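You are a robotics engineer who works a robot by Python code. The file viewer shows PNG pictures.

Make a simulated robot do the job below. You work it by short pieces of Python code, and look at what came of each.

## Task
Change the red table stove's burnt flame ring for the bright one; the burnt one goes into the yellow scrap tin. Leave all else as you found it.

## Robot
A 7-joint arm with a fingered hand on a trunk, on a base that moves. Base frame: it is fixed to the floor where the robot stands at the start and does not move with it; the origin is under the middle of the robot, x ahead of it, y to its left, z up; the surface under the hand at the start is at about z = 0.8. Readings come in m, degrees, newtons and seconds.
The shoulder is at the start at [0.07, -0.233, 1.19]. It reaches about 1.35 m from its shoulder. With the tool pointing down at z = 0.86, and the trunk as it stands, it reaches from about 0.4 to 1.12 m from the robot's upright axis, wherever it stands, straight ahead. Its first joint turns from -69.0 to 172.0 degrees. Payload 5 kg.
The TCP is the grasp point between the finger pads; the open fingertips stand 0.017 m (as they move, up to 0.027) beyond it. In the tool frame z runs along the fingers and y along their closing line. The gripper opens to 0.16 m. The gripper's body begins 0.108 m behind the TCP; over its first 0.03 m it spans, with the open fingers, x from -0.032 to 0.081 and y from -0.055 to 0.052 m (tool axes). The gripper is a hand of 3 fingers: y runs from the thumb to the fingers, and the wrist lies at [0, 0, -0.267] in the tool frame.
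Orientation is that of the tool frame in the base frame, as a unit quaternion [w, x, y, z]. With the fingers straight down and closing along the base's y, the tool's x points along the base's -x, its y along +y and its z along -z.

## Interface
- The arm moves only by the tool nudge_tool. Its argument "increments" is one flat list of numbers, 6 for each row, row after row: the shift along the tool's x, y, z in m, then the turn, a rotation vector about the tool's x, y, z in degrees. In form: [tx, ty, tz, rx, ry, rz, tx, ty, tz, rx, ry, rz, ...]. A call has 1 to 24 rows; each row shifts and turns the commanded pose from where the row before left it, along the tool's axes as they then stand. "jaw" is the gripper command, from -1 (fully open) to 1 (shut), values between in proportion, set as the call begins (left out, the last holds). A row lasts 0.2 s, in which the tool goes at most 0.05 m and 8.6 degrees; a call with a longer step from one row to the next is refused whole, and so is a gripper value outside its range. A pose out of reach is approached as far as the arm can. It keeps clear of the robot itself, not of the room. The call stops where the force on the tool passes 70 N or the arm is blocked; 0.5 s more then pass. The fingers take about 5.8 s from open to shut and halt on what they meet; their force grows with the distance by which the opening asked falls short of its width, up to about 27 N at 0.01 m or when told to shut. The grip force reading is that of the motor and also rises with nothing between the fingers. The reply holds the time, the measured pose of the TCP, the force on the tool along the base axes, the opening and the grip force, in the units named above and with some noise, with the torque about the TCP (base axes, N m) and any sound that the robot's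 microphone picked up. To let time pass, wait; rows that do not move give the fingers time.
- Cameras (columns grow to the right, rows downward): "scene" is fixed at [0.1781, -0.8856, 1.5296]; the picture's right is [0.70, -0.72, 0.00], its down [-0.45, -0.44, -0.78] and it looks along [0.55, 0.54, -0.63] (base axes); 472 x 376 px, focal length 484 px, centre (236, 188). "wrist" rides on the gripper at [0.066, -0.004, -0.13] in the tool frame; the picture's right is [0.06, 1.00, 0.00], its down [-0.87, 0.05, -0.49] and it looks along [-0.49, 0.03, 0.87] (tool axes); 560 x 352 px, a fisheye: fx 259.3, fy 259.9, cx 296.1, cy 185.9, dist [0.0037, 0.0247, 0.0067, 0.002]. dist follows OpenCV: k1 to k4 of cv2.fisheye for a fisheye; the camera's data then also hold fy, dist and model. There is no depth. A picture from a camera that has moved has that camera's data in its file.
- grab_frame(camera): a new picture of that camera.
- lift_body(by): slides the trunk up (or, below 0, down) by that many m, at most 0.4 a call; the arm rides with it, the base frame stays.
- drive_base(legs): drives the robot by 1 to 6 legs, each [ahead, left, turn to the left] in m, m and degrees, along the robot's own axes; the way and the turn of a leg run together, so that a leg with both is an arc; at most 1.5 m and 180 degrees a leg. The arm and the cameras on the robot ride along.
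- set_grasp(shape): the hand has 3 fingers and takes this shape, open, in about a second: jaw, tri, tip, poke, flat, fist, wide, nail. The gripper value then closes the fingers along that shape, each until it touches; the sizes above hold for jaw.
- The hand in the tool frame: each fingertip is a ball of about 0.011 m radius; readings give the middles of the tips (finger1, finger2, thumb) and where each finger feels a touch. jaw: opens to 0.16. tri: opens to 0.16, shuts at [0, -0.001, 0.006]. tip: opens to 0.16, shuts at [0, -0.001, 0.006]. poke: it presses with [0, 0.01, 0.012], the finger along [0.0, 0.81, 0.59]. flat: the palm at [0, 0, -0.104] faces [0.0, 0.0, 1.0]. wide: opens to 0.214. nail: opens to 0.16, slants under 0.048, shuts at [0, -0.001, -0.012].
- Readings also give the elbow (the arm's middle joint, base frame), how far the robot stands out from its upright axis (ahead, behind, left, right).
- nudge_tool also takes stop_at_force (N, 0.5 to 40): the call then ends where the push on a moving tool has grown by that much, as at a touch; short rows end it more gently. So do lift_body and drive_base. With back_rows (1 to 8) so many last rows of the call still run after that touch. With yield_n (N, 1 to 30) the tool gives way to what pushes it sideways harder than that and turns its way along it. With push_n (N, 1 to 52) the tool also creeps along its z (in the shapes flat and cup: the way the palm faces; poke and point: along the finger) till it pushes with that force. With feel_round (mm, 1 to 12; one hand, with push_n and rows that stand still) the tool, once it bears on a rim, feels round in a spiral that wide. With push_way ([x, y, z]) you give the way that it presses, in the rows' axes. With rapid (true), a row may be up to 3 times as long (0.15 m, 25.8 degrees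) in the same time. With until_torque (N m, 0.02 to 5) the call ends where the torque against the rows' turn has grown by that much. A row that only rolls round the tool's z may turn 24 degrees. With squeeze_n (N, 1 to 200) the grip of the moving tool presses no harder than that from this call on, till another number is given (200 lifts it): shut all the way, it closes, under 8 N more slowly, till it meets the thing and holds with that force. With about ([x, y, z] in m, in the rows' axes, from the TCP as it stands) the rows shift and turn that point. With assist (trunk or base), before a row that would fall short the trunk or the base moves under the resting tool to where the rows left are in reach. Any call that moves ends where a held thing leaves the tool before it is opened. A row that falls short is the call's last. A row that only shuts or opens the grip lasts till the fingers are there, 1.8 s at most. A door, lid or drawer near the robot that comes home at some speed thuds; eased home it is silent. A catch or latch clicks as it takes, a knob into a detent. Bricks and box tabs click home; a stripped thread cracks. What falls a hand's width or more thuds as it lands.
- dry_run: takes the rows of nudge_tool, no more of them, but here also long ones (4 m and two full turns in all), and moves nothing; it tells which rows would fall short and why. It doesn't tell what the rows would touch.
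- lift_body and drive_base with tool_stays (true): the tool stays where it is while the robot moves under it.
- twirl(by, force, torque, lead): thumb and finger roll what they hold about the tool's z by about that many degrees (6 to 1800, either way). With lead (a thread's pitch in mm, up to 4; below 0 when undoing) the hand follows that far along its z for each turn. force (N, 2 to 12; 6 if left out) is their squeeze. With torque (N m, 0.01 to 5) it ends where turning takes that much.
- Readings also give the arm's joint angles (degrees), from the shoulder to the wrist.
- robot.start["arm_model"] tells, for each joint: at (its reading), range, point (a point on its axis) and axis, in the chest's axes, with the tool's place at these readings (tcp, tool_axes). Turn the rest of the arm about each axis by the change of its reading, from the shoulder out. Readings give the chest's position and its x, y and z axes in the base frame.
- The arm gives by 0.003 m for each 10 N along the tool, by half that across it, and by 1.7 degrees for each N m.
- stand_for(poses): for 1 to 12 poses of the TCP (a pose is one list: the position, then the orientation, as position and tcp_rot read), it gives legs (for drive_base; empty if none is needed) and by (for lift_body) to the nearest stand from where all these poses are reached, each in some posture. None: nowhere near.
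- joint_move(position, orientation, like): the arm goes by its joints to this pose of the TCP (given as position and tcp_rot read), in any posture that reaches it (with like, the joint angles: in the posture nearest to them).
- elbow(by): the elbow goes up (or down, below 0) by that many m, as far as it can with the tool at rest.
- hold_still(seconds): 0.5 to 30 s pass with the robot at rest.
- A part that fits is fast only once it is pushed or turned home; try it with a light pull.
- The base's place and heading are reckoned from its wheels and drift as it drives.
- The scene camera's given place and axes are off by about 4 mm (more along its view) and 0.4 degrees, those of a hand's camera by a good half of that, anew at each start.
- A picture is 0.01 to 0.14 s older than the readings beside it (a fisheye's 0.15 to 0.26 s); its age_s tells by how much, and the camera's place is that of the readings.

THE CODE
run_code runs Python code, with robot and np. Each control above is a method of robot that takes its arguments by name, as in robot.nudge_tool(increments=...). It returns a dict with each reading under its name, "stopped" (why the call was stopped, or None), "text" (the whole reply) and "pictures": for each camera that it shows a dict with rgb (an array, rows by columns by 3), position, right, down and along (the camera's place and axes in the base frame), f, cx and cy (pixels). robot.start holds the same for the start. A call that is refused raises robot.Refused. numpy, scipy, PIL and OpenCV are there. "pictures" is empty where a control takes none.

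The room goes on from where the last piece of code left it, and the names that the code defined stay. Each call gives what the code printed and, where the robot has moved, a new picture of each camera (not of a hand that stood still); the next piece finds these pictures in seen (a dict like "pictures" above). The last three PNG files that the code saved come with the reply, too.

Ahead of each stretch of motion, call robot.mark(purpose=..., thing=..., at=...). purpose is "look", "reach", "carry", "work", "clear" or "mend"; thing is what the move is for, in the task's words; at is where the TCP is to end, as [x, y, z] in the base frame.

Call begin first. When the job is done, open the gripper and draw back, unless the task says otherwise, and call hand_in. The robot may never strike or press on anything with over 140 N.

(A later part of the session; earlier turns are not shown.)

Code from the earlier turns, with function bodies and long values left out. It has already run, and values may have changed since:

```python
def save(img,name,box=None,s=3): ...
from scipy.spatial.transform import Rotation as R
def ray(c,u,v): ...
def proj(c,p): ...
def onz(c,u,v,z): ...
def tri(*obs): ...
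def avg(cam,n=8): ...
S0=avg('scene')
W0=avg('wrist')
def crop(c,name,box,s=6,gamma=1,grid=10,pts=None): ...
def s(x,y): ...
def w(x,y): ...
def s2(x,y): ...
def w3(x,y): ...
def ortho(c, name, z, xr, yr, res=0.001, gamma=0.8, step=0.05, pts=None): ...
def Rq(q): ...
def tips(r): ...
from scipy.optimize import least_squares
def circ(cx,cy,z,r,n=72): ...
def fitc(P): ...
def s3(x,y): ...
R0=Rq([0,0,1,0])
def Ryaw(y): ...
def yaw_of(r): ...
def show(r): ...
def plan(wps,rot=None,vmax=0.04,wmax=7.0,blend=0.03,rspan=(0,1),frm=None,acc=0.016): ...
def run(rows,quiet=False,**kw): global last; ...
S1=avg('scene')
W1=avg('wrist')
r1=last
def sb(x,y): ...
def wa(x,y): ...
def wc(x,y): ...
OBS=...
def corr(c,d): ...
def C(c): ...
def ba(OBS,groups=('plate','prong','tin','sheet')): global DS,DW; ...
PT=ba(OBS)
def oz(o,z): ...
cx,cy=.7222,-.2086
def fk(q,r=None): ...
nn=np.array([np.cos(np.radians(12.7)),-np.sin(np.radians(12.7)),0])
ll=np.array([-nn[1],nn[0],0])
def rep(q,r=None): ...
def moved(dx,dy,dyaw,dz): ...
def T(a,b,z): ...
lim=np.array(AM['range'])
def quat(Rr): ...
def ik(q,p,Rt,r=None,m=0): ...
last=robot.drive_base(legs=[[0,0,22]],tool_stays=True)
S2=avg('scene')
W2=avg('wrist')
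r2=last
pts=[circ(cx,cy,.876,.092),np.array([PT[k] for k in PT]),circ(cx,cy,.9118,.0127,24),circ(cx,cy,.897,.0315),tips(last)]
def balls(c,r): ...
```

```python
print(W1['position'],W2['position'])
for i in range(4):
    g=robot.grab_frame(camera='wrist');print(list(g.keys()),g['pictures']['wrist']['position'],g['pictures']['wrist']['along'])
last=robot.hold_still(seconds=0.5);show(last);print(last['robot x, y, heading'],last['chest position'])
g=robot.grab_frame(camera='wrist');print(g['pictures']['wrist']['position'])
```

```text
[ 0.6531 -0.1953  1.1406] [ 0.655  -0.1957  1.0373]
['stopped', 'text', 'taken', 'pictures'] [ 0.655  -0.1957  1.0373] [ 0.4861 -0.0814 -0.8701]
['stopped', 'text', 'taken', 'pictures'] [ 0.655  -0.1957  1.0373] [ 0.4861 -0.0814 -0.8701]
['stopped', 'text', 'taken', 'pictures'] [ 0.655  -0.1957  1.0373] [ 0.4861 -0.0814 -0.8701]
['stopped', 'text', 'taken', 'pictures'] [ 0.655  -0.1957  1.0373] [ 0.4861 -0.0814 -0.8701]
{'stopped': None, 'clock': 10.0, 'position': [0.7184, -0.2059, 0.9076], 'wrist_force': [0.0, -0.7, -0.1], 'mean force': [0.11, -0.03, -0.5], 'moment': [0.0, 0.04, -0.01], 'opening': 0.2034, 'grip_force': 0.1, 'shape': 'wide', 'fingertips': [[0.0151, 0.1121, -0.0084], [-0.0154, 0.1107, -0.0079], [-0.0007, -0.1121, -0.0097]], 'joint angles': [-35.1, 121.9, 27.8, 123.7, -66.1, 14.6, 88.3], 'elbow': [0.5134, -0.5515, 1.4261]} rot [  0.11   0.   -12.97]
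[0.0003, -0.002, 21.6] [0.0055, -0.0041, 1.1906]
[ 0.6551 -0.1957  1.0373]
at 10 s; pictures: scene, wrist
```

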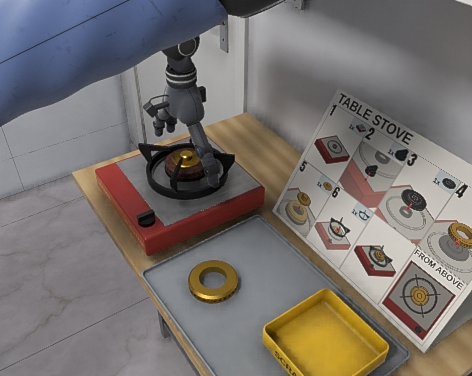

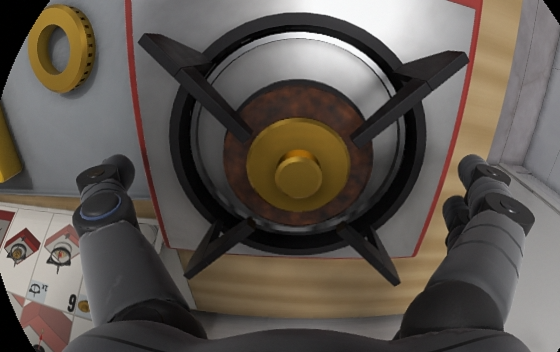

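```python
B0=np.stack([W0['right'],W0['down'],W0['along']],1);Rt0=Rq(robot.start['tcp_rot']).as_matrix()
Bt=Rt0.T@B0;ot=Rt0.T@(W0['position']-robot.start['position'])
def camtcp(Wc):
    B=np.stack([Wc['right'],Wc['down'],Wc['along']],1);Rt=R.from_matrix(B@Bt.T)
    return Wc['position']-Rt.apply(ot),Rt
def ctips(Wc,r):
    p,Rt=camtcp(Wc);return p+Rt.apply(np.array(r['fingertips']))
for Wc,r in((W1,r1),(W2,r2)): p,Rt=camtcp(Wc);print(p.round(4),r['position'],(Rt*R0.inv()).as_rotvec(degrees=True).round(2),yaw_of(r))
def w2(x,y): return (W2,x/3-.5,y/3-.5)
OB2={k:list(v) for k,v in OBS.items()}
for k,p in {'plate fl':(1428,24),'plate br':(507,742),'plate bl':(1239,769),'prong fr':(420,110),'prong fl':(1403,167),'prong br':(556,834),'prong bl':(1195,854),'knob':(895,537),'ring':(160,147)}.items(): OB2[k].append(w2(*p))
FT=[(W0,robot.start,(190,130),[(175,382),(273,320),(846,None)],0),(W1,r1,(110,40),[(276,348),(366,320),(714,None)],0),(W2,r2,(110,90),[(342,292),(426,267),(722,None)],1)]
def drift(p,d): return R.from_euler('z',d[2],degrees=True).apply(p)+[d[0],d[1],0]
def dcam(c,d):
    o=dict(c);Rz=R.from_euler('z',d[2],degrees=True);o['position']=drift(c['position'],d)
    for k in('right','down','along'):o[k]=Rz.apply(c[k])
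    return o
# world = frame after the drive; old wrist views carry the drift
def Cx(c,x):
    if c.get('model')!='fisheye': return corr(dcam(c,x[12:15]),x[:6])
    return corr(dcam(c,x[12:15]) if (c is W0 or c is W1) else c,x[6:12])
def ba2(OB):
    global XC
    names=list(OB);x0=np.r_[np.zeros(15),np.concatenate([tri(*OB[k])[0] for k in names])]
    def f(x):
        P=x[15:].reshape(-1,3);res=[x[:6]/[.004,.004,.008,.4,.4,.4],x[6:12]/[.0022,.0022,.004,.25,.25,.25],x[12:15]/[.003,.003,.4]]
        for k,p in zip(names,P):
            for c,u,v in OB[k]: res.append((proj(Cx(c,x),p)[0]-[u,v])/(1.2 if k[:3] in('tin','tab') else 0.4))
        for g in ('plate','prong','tin','sheet'):
            z=np.array([p[2] for k,p in zip(names,P) if k.startswith(g)]);res.append((z-z.mean())/0.0003)
        for Wc,r,o,ob,new in FT:
            tp=ctips(Wc,r);tp=tp if new else drift(tp,x[12:15]);uv=proj(Cx(S0,x),tp)
            for (a,b),(u,v) in zip(ob,uv):
                res.append([(o[0]+a/7-.5-u)/(.5 if b else 1)]+([(o[1]+b/7-.5-v)/1.0] if b else []))
        return np.concatenate(res)
    o=least_squares(f,x0,x_scale=np.r_[[.004]*3,[.4]*3,[.004]*3,[.4]*3,.003,.003,.4,np.full(len(x0)-15,.004)])
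    XC=o.x[:15];sd=np.sqrt(np.diag(np.linalg.inv(o.jac.T@o.jac)))
    print('cost',o.cost,len(o.fun)-len(o.x),XC.round(4),o.fun[-15:].round(1))
    out={k:o.x[15+3*i:18+3*i] for i,k in enumerate(names)}
    for i,k in enumerate(names): print(k,out[k].round(4),sd[15+3*i:18+3*i].round(4))
    return out
np.set_printoptions(suppress=True,linewidth=160)
PT=ba2(OB2)
def C(c): return Cx(c,XC)
print('sup',fitc([oz(w2(*p),.876) for p in [(895,33),(505,410),(1281,400),(895,767),(700,85),(1100,82),(560,590),(1220,600)]]))
print('rim in',fitc([oz(w2(*p),.858) for p in [(895,113),(590,410),(1197,400),(1100,195),(700,190)]]))
def balls(c,tp,rad=.011):
    out=[]
    for t in tp:
        d=t-c['position'];d/=np.linalg.norm(d);e1=np.cross(d,[0,0,1]);e1/=np.linalg.norm(e1);e2=np.cross(d,e1)
        out+= [t+rad*(np.cos(a)*e1+np.sin(a)*e2) for a in np.linspace(0,6.28,24)]
    return np.array(out)
crop(C(W2),'a.png',(0,100,560,300),3,0.7,20,[balls(C(W2),ctips(W2,r2))])
```

```text
[ 0.7192 -0.2049  1.0105] [0.7164, -0.2047, 1.01] [  0.05  -0.12 -12.05] [  0.     0.   -11.93]
[ 0.7212 -0.2066  0.9074] [0.7183, -0.206, 0.9076] [ -0.05  -0.24 -12.96] [  0.11   0.   -12.97]
cost 44.14939773526434 80 [-0.0039  0.0023 -0.0008 -0.3251  0.3516  0.4033 -0.0006  0.0005 -0.0032  0.2028  0.2056  0.604  -0.0023  0.0002  0.0497] [-1.   0.8  1.7  0.2 -0.3 -0.1 -0.5  0.8 -0.7 -0.3  0.6  0.   0.6 -0.1 -1.2]
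plate fr [ 0.5744 -0.3004  0.8597] [0.0011 0.0014 0.0015]
plate fl [ 0.6288 -0.056   0.86  ] [0.0013 0.0014 0.0015]
plate br [ 0.8011 -0.3527  0.86  ] [0.0011 0.0013 0.0015]
plate bl [ 0.8577 -0.1062  0.86  ] [0.0013 0.0012 0.0015]
prong fr [ 0.6275 -0.2632  0.9262] [0.0011 0.0014 0.0014]
prong fl [ 0.661  -0.1141  0.9266] [0.0012 0.0014 0.0014]
prong br [ 0.776  -0.2966  0.9267] [0.0012 0.0013 0.0014]
prong bl [ 0.8102 -0.1473  0.9267] [0.0013 0.0012 0.0014]
knob [ 0.7186 -0.2055  0.9153] [0.0012 0.0013 0.0017]
ring [ 0.5718 -0.437   0.8166] [0.0011 0.0014 0.0015]
table bl [ 1.0904 -0.0424  0.7943] [0.0093 0.0052 0.0076]
sheet r [ 0.7159 -0.7979  0.7968] [0.0014 0.0017 0.002 ]
sheet l [ 0.809  -0.3832  0.7968] [0.0016 0.0015 0.0021]
tin bl [ 0.6834 -0.6159  0.8377] [0.0017 0.0018 0.002 ]
tin fl [ 0.5417 -0.5888  0.8377] [0.0015 0.0018 0.002 ]
tin br [ 0.6555 -0.756   0.8377] [0.0017 0.002  0.0021]
sup [ 0.721  -0.2049  0.0942  0.0004]
rim in [ 0.7221 -0.2051  0.0786  0.0006]
at 10 s; pictures: a.png
```

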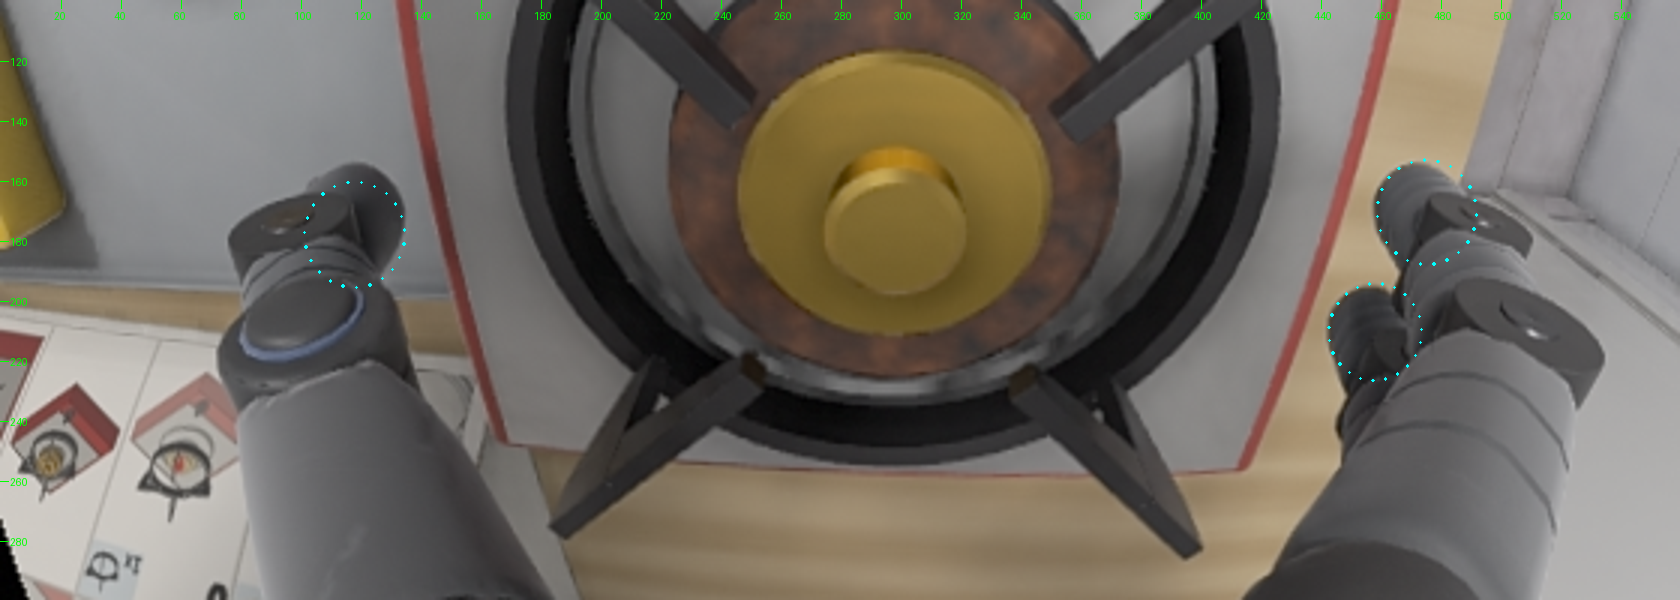

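```python
CEN=np.array([0.7187,-0.2053])
def now():
    g=robot.grab_frame(camera='wrist')['pictures']['wrist'];p,Rt=camtcp(g)
    return {'position':p,'tcp_rot':quat(Rt)}
def go(wps,rot=None,run_kw={},**kw):
    r=run(plan(wps,rot,frm=now(),**kw),**run_kw);n=now();print('  cam tcp',n['position'].round(4),yaw_of(n));return r
robot.mark(purpose='reach',thing='pan support',at=[*CEN,0.8715])
go([[*CEN,0.8715]],-12.7,dict(stop_at_force=4),vmax=0.01)
run(np.zeros((1,6)),jaw=1,squeeze_n=18)
print(last['text'])
S3=avg('scene',4);W3=avg('wrist',4);r3=last;print(now())
crop(C(W3),'a.png',(0,0,560,352),3,0.7,20)
crop(C(S3),'b.png',(110,100,270,240),8,0.7,10)
```

```text
{'stopped': None, 'clock': 11.9, 'position': [0.7169, -0.2066, 0.8707], 'wrist_force': [-0.2, 0.7, 0.1], 'moment': [0.0, 0.0, -0.01], 'opening': 0.2034, 'grip_force': 0.0, 'shape': 'wide', 'fingertips': [[0.0151, 0.1121, -0.0084], [-0.0154, 0.1107, -0.0079], [-0.0007, -0.1121, -0.0097]], 'joint angles': [-38.4, 121.8, 26.9, 123.9, -63.5, 11.6, 88.2], 'elbow': [0.5252, -0.5436, 1.4152], "joints allow a turn about the tool's z of": [80.0, -260.0]} rot [  0.     0.23 -12.52]
  cam tcp [ 0.7163 -0.2062  0.8705] [ -0.     0.09 -12.33]
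{'stopped': None, 'clock': 13.8, 'position': [0.717, -0.2061, 0.8725], 'wrist_force': [0.1, 0.6, 4.3], 'mean force': [0.13, 0.78, 2.03], 'moment': [-0.06, 0.06, -0.01], 'opening': 0.1812, 'grip_force': 18.1, 'shape': 'wide', 'fingertips': [[0.015, 0.1005, 0.0], [-0.0153, 0.101, 0.0001], [0.0, -0.1004, -0.0007]], 'touch': [[0.0137, 0.0908, -0.0091], [-0.0138, 0.091, -0.0094], [-0.001, -0.09, -0.0065]], 'joint angles': [-38.3, 121.8, 26.9, 123.8, -63.6, 11.6, 88.1], 'elbow': [0.5252, -0.5436, 1.4152], "joints allow a turn about the tool's z of": [80.0, -260.0]} rot [  0.     0.11 -12.52]
clock: 13.8
position: [0.717, -0.2061, 0.8725]
tcp_rot: [-0.001, 0.109, 0.994, 0.0]
wrist_force: [0.1, 0.6, 4.3]
mean force: [0.13, 0.78, 2.03]
moment: [-0.06, 0.06, -0.01]
opening: 0.1812
grip_force: 18.1
shape: wide
fingertips: [[0.015, 0.1005, 0.0], [-0.0153, 0.101, 0.0001], [0.0, -0.1004, -0.0007]]
touch: [[0.0137, 0.0908, -0.0091], [-0.0138, 0.091, -0.0094], [-0.001, -0.09, -0.0065]]
joint angles: [-38.3, 121.8, 26.9, 123.8, -63.6, 11.6, 88.1]
elbow: [0.5252, -0.5436, 1.4152]
joints allow a turn about the tool's z of: [80.0, -260.0]
trunk travel left (down, up): [-0.581, 0.359]
robot x, y, heading: [0.0003, -0.002, 21.6]
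stands out: [0.675, 0.28, 0.28, 0.81]
chest position: [0.0052, -0.0038, 1.1906]
chest axes: [[0.9302, 0.367, -0.003], [-0.367, 0.9302, 0.0049], [0.0046, -0.0035, 1.0]]
{'position': array([ 0.71758217, -0.20728464,  0.87212158]), 'tcp_rot': [0.00010965007579468565, 0.10740875693958572, 0.9942142601732795, -0.001162659731882045]}
at 14 s; pictures: scene, wrist, a.png, b.png
```

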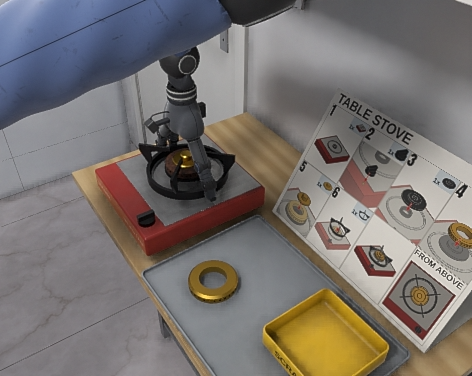

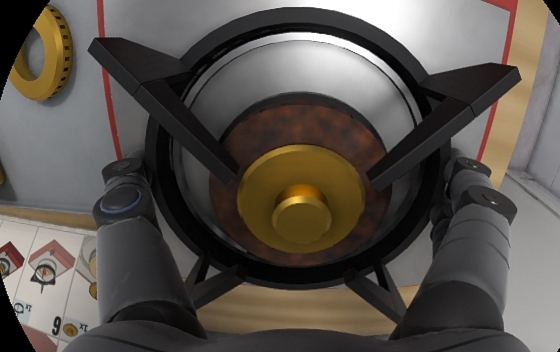

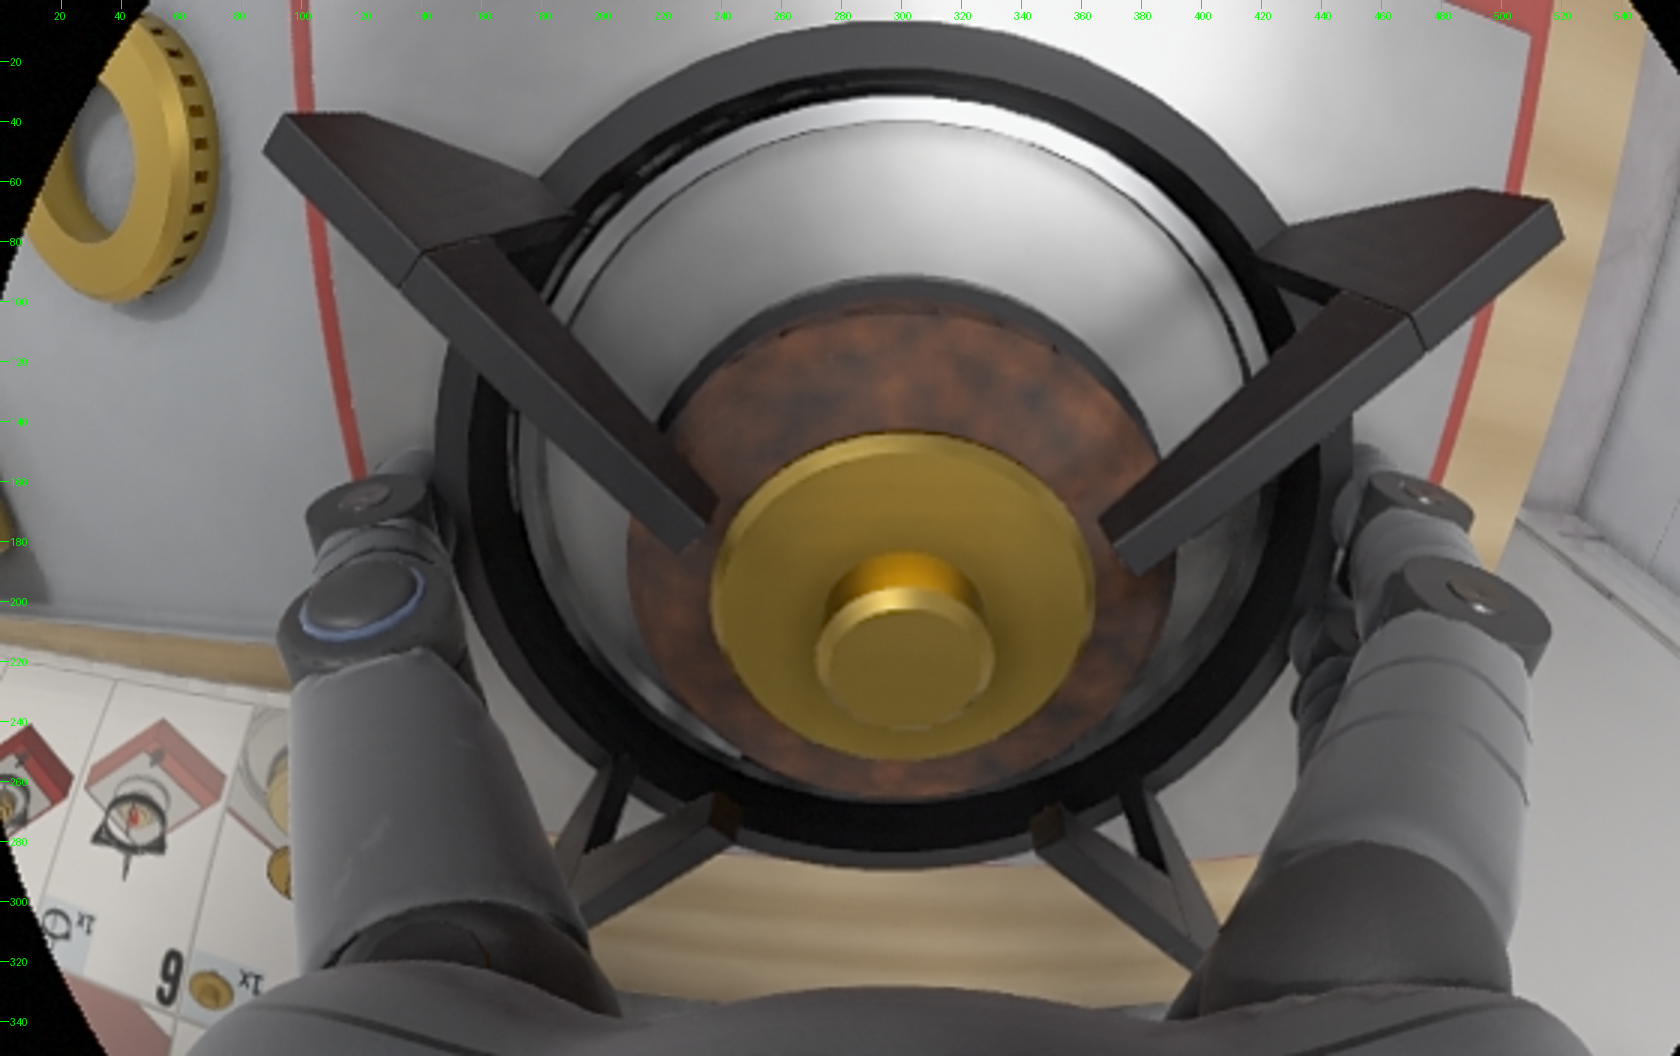

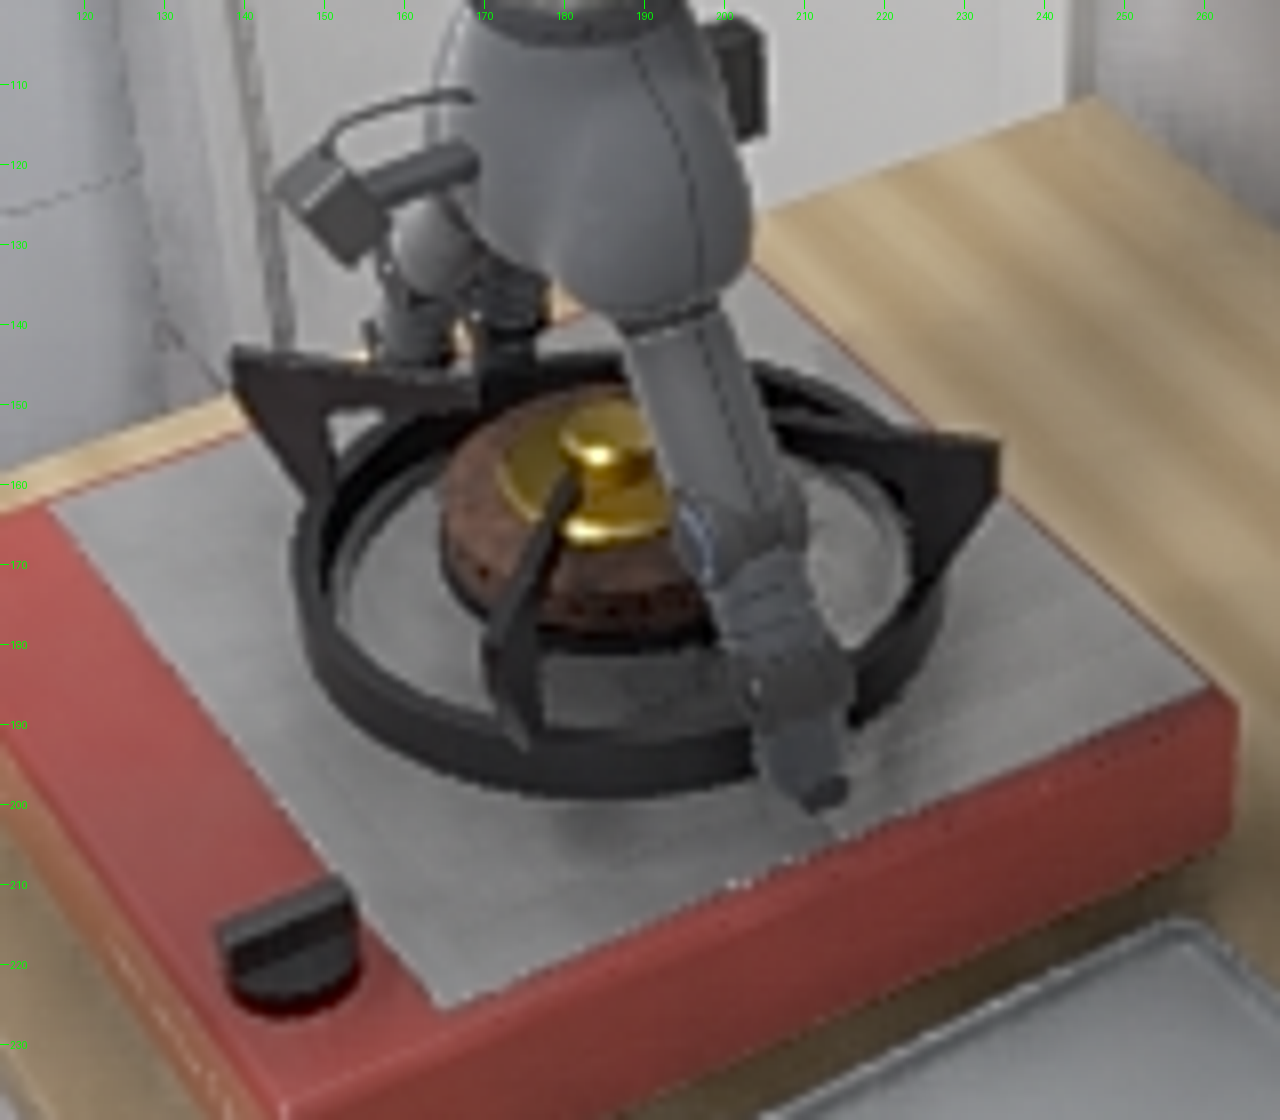

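```python
G_SUP=now()
for k in PT: print(k,round(PT[k]@nn,4),round(PT[k]@ll,4))
PARK=T(0.968,-0.01,0.808)
robot.mark(purpose='carry',thing='pan support',at=PARK.round(4).tolist())
run(plan([np.array(last['position'])+[0,0,0.07]],vmax=0.02,acc=0.007))
print(now())
S4=avg('scene',4);W4=avg('wrist',4);r4=last
crop(C(W4),'a.png',(0,0,560,352),3,0.7,20)
crop(C(S4),'b.png',(110,70,270,240),7,0.7,10)
path=[T(.855,-.027,.940),T(.968,-.01,.893),T(.968,-.01,.83)]
print(robot.dry_run(increments=[float(x) for x in plan(path,-12.7).ravel()])['text'])
q=last['joint angles']
for p in path: q=ik(q,p,Ryaw(-12.7));rep(q)
```

```text
plate fr 0.6264 -0.1667
plate fl 0.6257 0.0836
plate br 0.859 -0.168
plate bl 0.86 0.085
prong fr 0.67 -0.1188
prong fl 0.6699 0.034
prong br 0.8222 -0.1188
prong bl 0.8228 0.0344
knob 0.7462 -0.0425
ring 0.6539 -0.3006
table bl 1.073 0.1984
sheet r 0.8738 -0.621
sheet l 0.8735 -0.1959
tin bl 0.802 -0.4506
tin fl 0.6579 -0.4553
tin br 0.8056 -0.5934
{'stopped': None, 'clock': 16.0, 'position': [0.718, -0.2071, 0.9394], 'wrist_force': [0.0, -0.4, -6.4], 'moment': [-0.03, 0.01, 0.0], 'opening': 0.1799, 'grip_force': 18.1, 'shape': 'wide', 'fingertips': [[0.0147, 0.1012, 0.0002], [-0.0153, 0.101, 0.0001], [0.0, -0.1004, -0.0007]], 'touch': [[0.0137, 0.0908, -0.0089], [-0.0139, 0.0903, -0.0082], [-0.0011, -0.089, -0.0092]], 'joint angles': [-31.7, 122.1, 28.3, 123.7, -68.6, 17.8, 87.5], 'elbow': [0.5023, -0.5537, 1.4429], "joints allow a turn about the tool's z of": [80.0, -260.0]} rot [  0.     0.23 -12.52]
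{'position': array([ 0.71973616, -0.20676048,  0.94143815]), 'tcp_rot': [-0.0004853422756980608, 0.10800428046419554, 0.9941502117336365, -0.00044311877914133196]}
every row is in reach
fingertips at the last pose, as now bent (base frame): [[0.95, -0.12, 0.832], [0.979, -0.127, 0.832], [0.92, -0.319, 0.831]]
[-39. 127.  28. 107. -65.  22.  78.] tcp [ 0.828 -0.214  0.94 ] [('elb', [0.543, -0.507, 1.444], 'D 0.454 clr -0.015'), ('j5', [0.796, -0.2, 1.294], 'D 0.274 clr 0.069'), ('j6', [0.828, -0.214, 1.207], 'D 0.240 clr 0.144')]
[-50. 133.  29.  90. -60.  26.  70.] tcp [ 0.942 -0.223  0.893] [('elb', [0.602, -0.44, 1.419], 'D 0.411 clr -0.006'), ('j5', [0.907, -0.2, 1.244], 'D 0.166 clr 0.079'), ('j6', [0.942, -0.223, 1.16], 'D 0.127 clr 0.149')]
[-55. 133.  29.  90. -56.  23.  71.] tcp [ 0.942 -0.223  0.83 ] [('elb', [0.618, -0.436, 1.388], 'D 0.396 clr 0.020'), ('j5', [0.911, -0.203, 1.183], 'D 0.162 clr 0.138'), ('j6', [0.942, -0.223, 1.097], 'D 0.127 clr 0.212')]
at 16 s; pictures: scene, wrist, a.png, b.png
```

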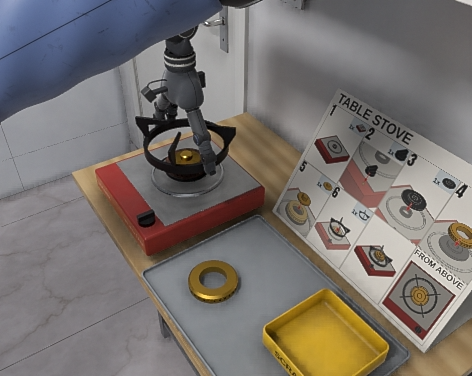

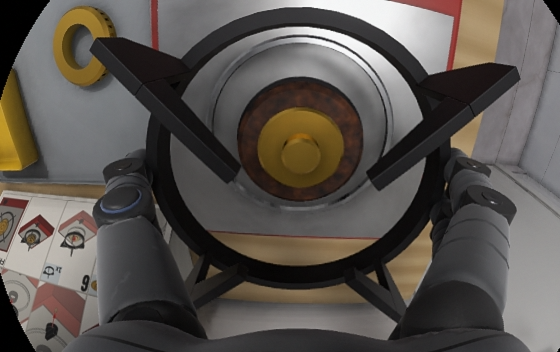

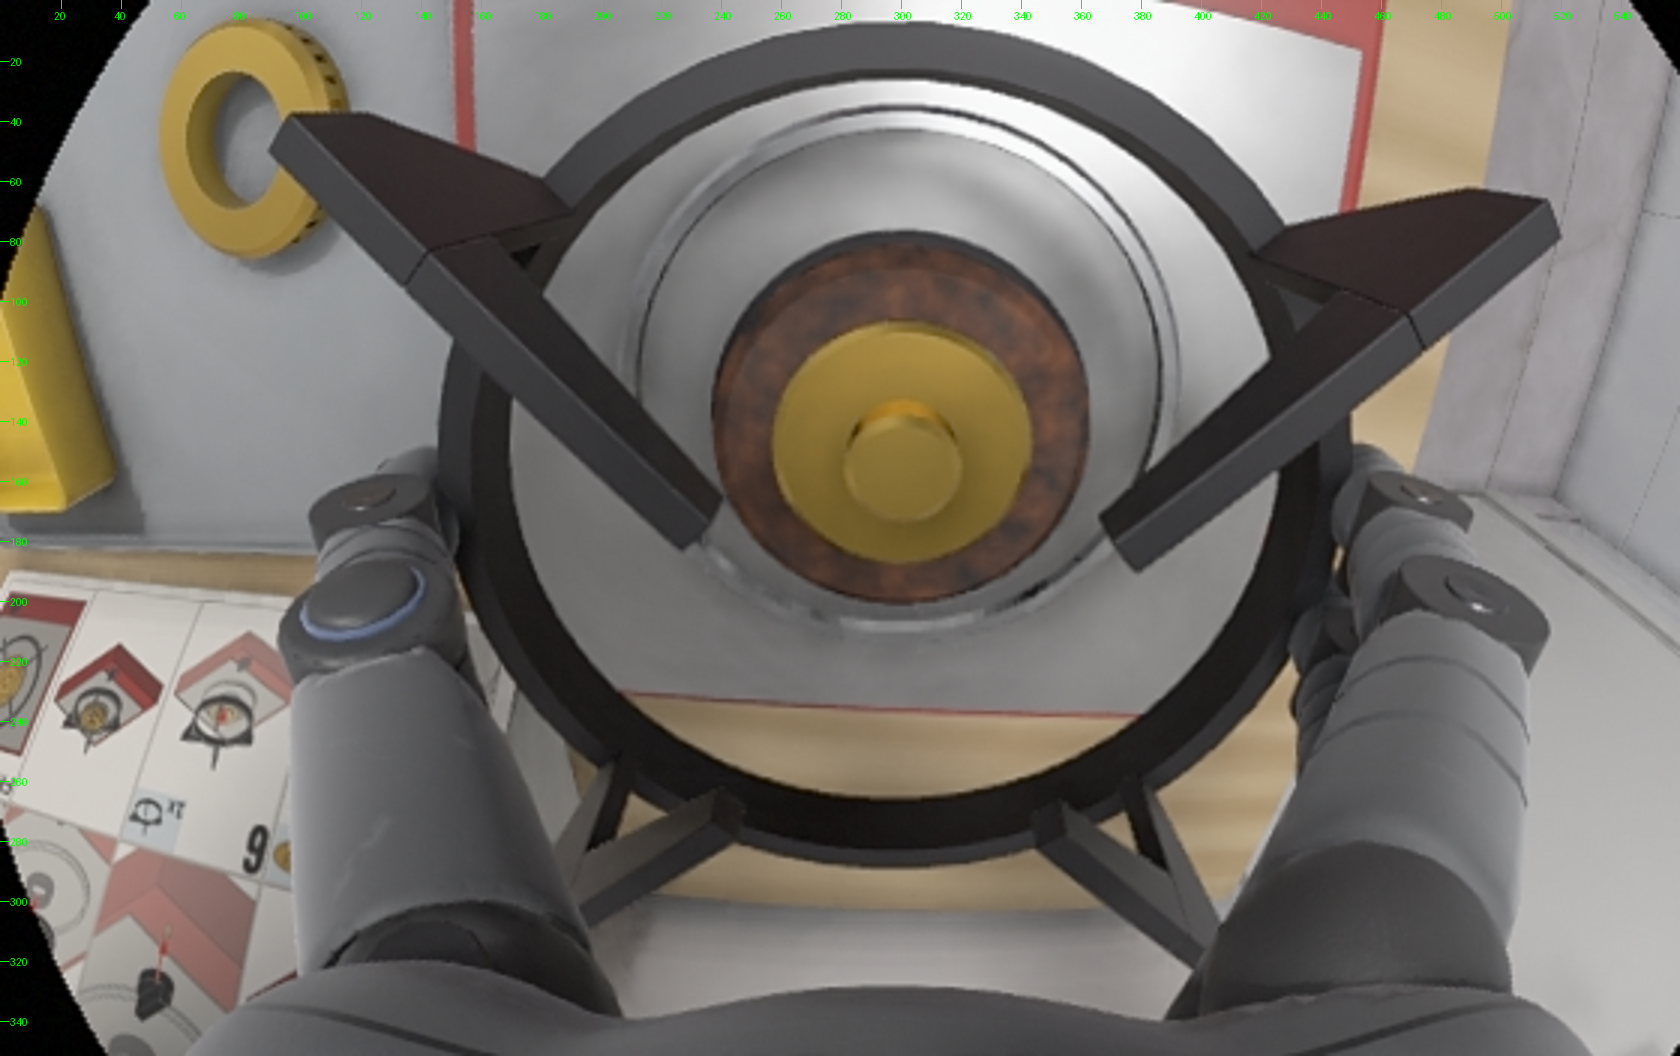

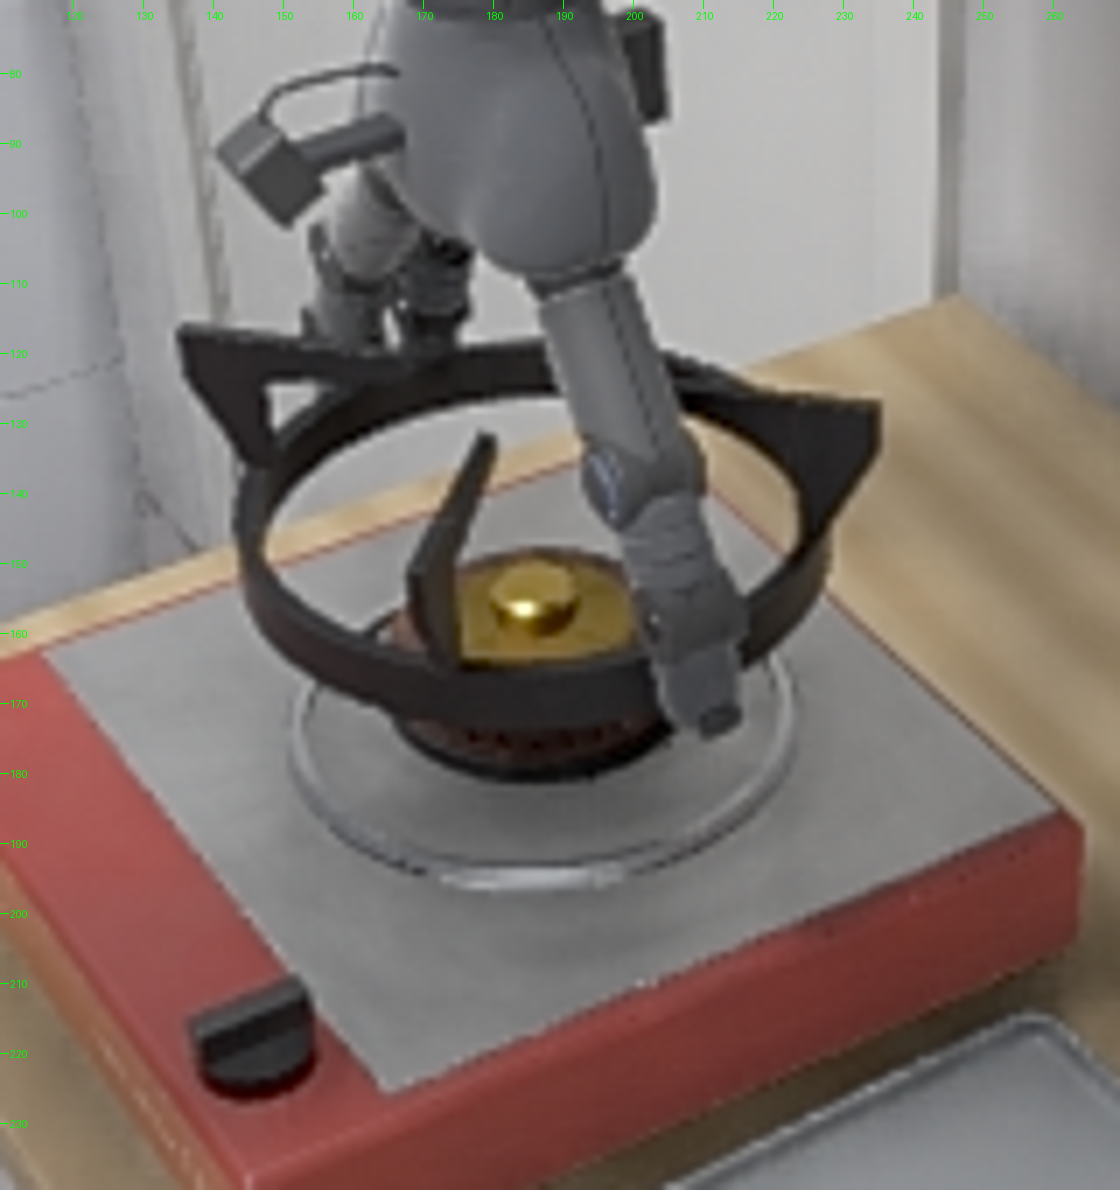

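```python
pts,_,_,_=fk(last['joint angles'])
line=np.array([pts[3]+(pts[4]-pts[3])*t for t in np.linspace(0,1,6)])
crop(C(S4),'a.png',(0,0,472,200),3,0.7,20,[balls(C(S4),line,.05),line])
def clr(q,r):
    pts,_,_,_=fk(q,r);L_=np.array([pts[3]+(pts[4]-pts[3])*t for t in np.linspace(0,1,20)])
    D=1.095-L_@nn;z=L_[:,2];out=[]
    for Dd in (0.15,0.2,0.25,0.3,0.35,0.38):
        zz=1.262+.368*Dd;out.append(np.hypot(np.maximum(D-Dd,0),np.maximum(zz-z,0)).min())
    return np.array(out)
def elb(q,dz,r):
    q=np.array(q,float);p0=fk(q,r)[2];z0=fk(q,r)[0][3,2]
    for _ in range(200):
        pts,axs,t,Rm=fk(q,r)
        if pts[3,2]<=z0+dz:break
        J=np.r_[np.cross(axs,t-pts).T,axs.T];n=np.linalg.svd(J)[2][-1]
        if fk(q+n*.1,r)[0][3,2]>pts[3,2]:n=-n
        q=ik(q+n*1.0,p0,Ryaw(-12.7),r)
    return q
path=[T(.855,-.027,.940),T(.91,-.02,.917),T(.968,-.01,.893),T(.968,-.01,.81),T(.968,-.01,.893),T(.75,-.04,.93),np.array([.6,-.677,.9]),np.array([.6,-.677,.82]),np.array([.575,-.44,.81]),T(.75,-.04,.93),T(.968,-.01,.893)]
for dz,de in[(0,0),(0,-.08),(0,-.13),(-.12,0),(-.2,0),(-.3,0),(-.12,-.08)]:
    q=np.array(last['joint angles'])
    for t in np.linspace(0,1,6): r=moved(0,0,0,dz*t);q=ik(q,np.array(last['position']),Ryaw(-12.7),r)
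    q=elb(q,de,r);c=[];Q=[q];er=0
    for p in path: q=ik(q,p,Ryaw(-12.7),r);c.append(clr(q,r));Q.append(q);er=max(er,np.linalg.norm(fk(q,r)[2]-p))
    Q=np.array(Q);print(dz,de,np.min(c[:5],0).round(3),np.min(c,0).round(3),np.minimum(Q.min(0)-lim[:,0],lim[:,1]-Q.max(0)).round(),round(er,4))
im=S4['rgb'][:170,230:].mean(2);im=np.clip((im-80)/(160-80),0,1)*255
save(im,'b.png',None,5)
```

```text
0 0 [0.069 0.055 0.041 0.027 0.013 0.005] [0.069 0.055 0.041 0.027 0.012 0.005] [ 9. 13. 83. 12. 16. 89. 85.] 0.0
0 -0.08 [0.065 0.061 0.057 0.053 0.049 0.047] [0.065 0.055 0.041 0.027 0.012 0.006] [ 2. 13. 83. 12.  3. 89. 85.] 0.0
0 -0.13 [0.064 0.06  0.058 0.059 0.057 0.057] [0.064 0.055 0.041 0.027 0.012 0.006] [-0. 13. 83. 12. -0. 89. 85.] 0.0
-0.12 0 [0.082 0.077 0.074 0.071 0.068 0.066] [0.082 0.077 0.073 0.067 0.061 0.057] [18.  9. 91. 11.  5. 80. 87.] 0.0
-0.2 0 [0.088 0.084 0.083 0.086 0.093 0.097] [0.088 0.084 0.083 0.086 0.093 0.095] [24.  5. 99. 12.  2. 73. 90.] 0.0001
-0.3 0 [0.098 0.095 0.094 0.099 0.114 0.124] [0.098 0.095 0.094 0.099 0.114 0.124] [ 30.  -0. 107.  16.  -0.  65.  95.] 0.0001
-0.12 -0.08 [0.076 0.072 0.07  0.076 0.083 0.088] [0.076 0.072 0.07  0.067 0.061 0.057] [14.  9. 91. 11. -0. 80. 87.] 0.0001
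at 16 s; pictures: a.png, b.png
```

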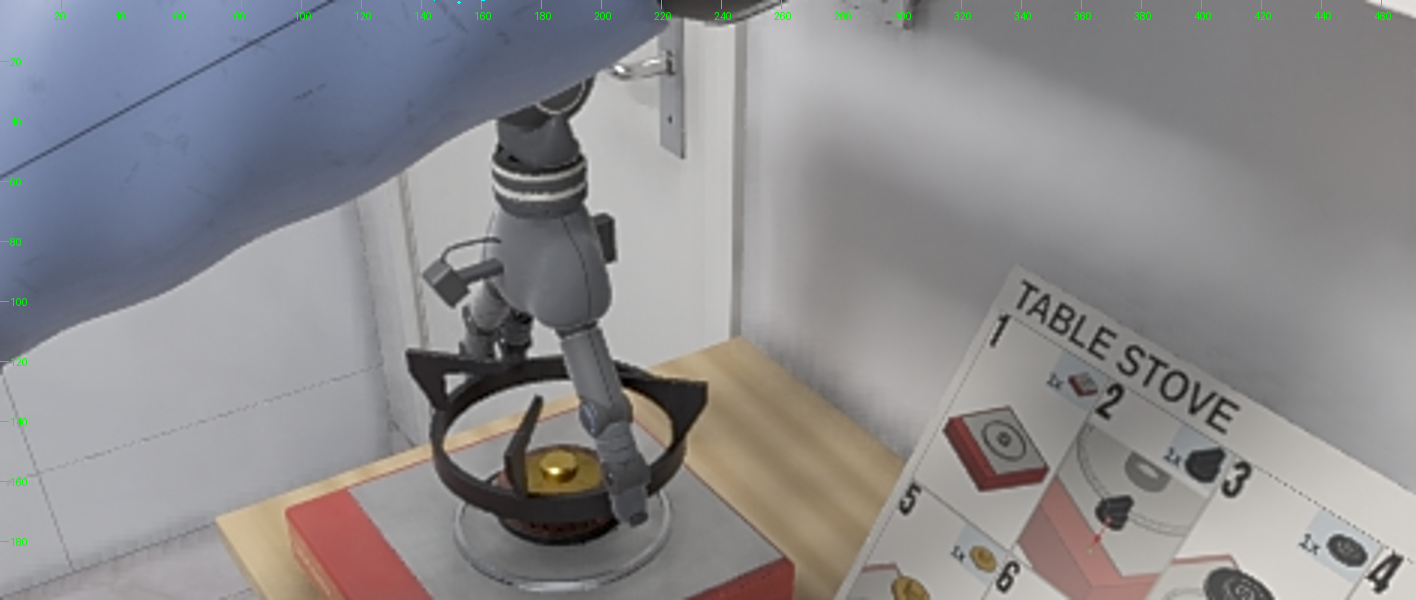

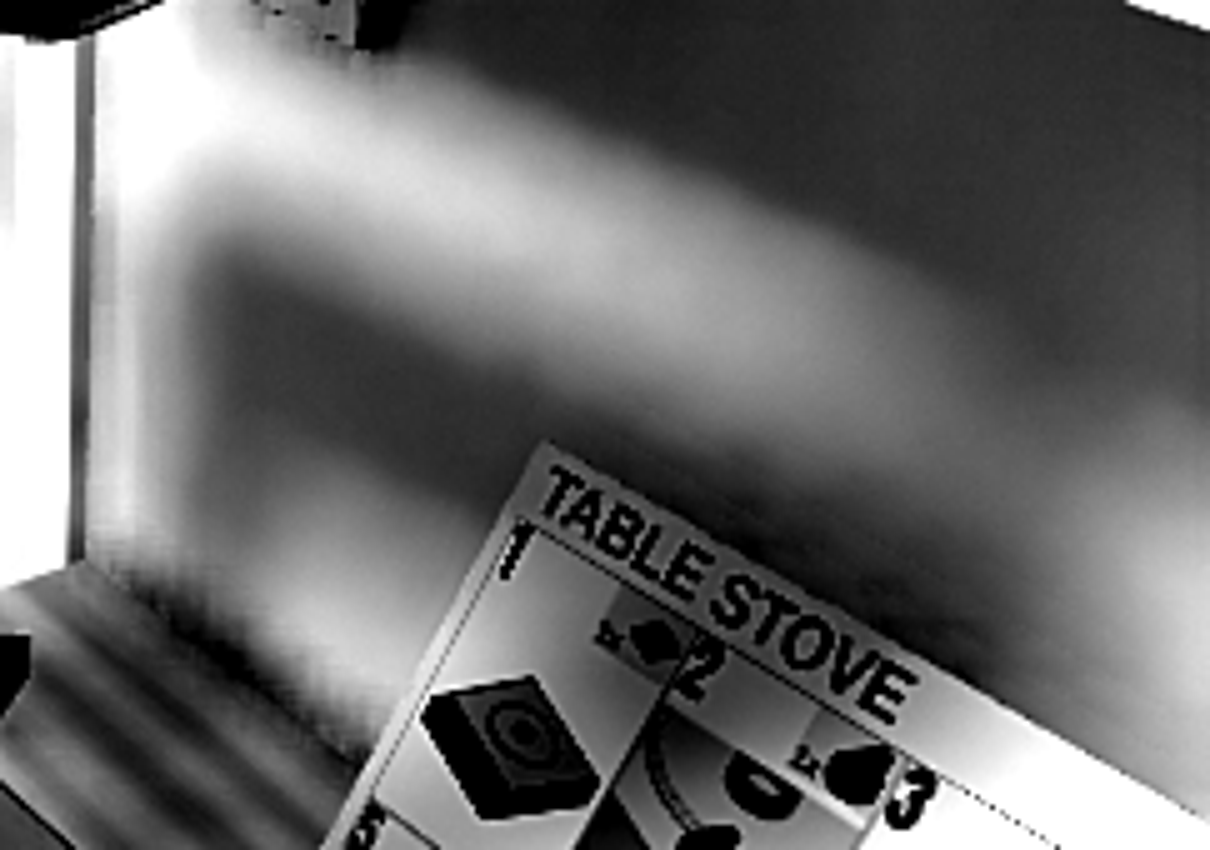

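```python
last=robot.lift_body(by=-0.18,tool_stays=True);show(last);print(now())
path=[T(.86,-.027,.941),T(.968,-.01,.893),T(.968,-.01,.878)]
d=robot.dry_run(increments=[float(x) for x in plan(path+[T(.968,-.01,.80)],-12.7).ravel()])['text'];print(d)
q=last['joint angles'];cc=[]
for p in path: q=ik(q,p,Ryaw(-12.7));cc.append(clr(q,last))
print(np.round(cc,3))
if d.startswith('every') and np.min(cc)>0.07 and not last['stopped']:
    go(path,-12.7,vmax=0.025,acc=0.008,blend=[.03,.012])
    S5=avg('scene',4);W5=avg('wrist',4);r5=last
    n=now()['position']
    pts=[circ(n[0],n[1],.796,.092),circ(n[0],n[1],.86,.092),np.array([PT[k] for k in PT]),np.array([T(1.071,b,.796) for b in np.linspace(-.2,.2,40)])]
    crop(C(W5),'a.png',(0,0,560,352),3,0.7,20,pts)
    crop(C(S5),'b.png',(110,0,400,240),4,0.7,10,pts)
```

```text
{'stopped': None, 'clock': 19.2, 'position': [0.7185, -0.2071, 0.9399], 'wrist_force': [0.7, 0.5, -6.8], 'moment': [-0.01, 0.01, 0.03], 'opening': 0.179, 'grip_force': 18.3, 'shape': 'wide', 'fingertips': [[0.0153, 0.1001, 0.001], [-0.0153, 0.101, 0.0001], [0.0, -0.1004, -0.0007]], 'touch': [[0.0141, 0.0899, -0.0083], [-0.0136, 0.0902, -0.0088], [-0.001, -0.0892, -0.0094]], 'joint angles': [-18.9, 126.6, 32.2, 118.0, -79.8, 33.8, 81.4], 'elbow': [0.4457, -0.5496, 1.3319]} rot [  0.     0.11 -12.52]
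{'position': array([ 0.7202469 , -0.206874  ,  0.94187959]), 'tcp_rot': [-0.00013784303068665587, 0.10810225288057151, 0.9941397038469504, 0.00036490620932141206]}
every row is in reach
fingertips at the last pose, as now bent (base frame): [[0.949, -0.121, 0.8], [0.979, -0.127, 0.801], [0.92, -0.32, 0.801]]
[[0.139 0.099 0.077 0.081 0.086 0.089]
 [0.086 0.089 0.092 0.095 0.099 0.101]
 [0.099 0.101 0.102 0.104 0.106 0.107]]
{'stopped': None, 'clock': 22.1, 'position': [0.9407, -0.2226, 0.8766], 'wrist_force': [-0.2, 0.7, -6.5], 'moment': [-0.02, 0.02, 0.02], 'opening': 0.1787, 'grip_force': 18.3, 'shape': 'wide', 'fingertips': [[0.0153, 0.1001, 0.001], [-0.0153, 0.101, 0.0001], [0.0, -0.1004, -0.0007]], 'touch': [[0.0138, 0.0906, -0.0084], [-0.014, 0.0916, -0.0089], [-0.0011, -0.0889, -0.0088]], 'joint angles': [-37.0, 138.7, 24.1, 88.1, -66.7, 37.3, 66.7], 'elbow': [0.5504, -0.419, 1.3353], "joints allow a turn about the tool's z of": [110.0, -240.0]} rot [ -0.11   0.   -12.97]
  cam tcp [ 0.9423 -0.223   0.8767] [ -0.04  -0.15 -12.95]
at 22 s; pictures: scene, wrist, a.png, b.png
```

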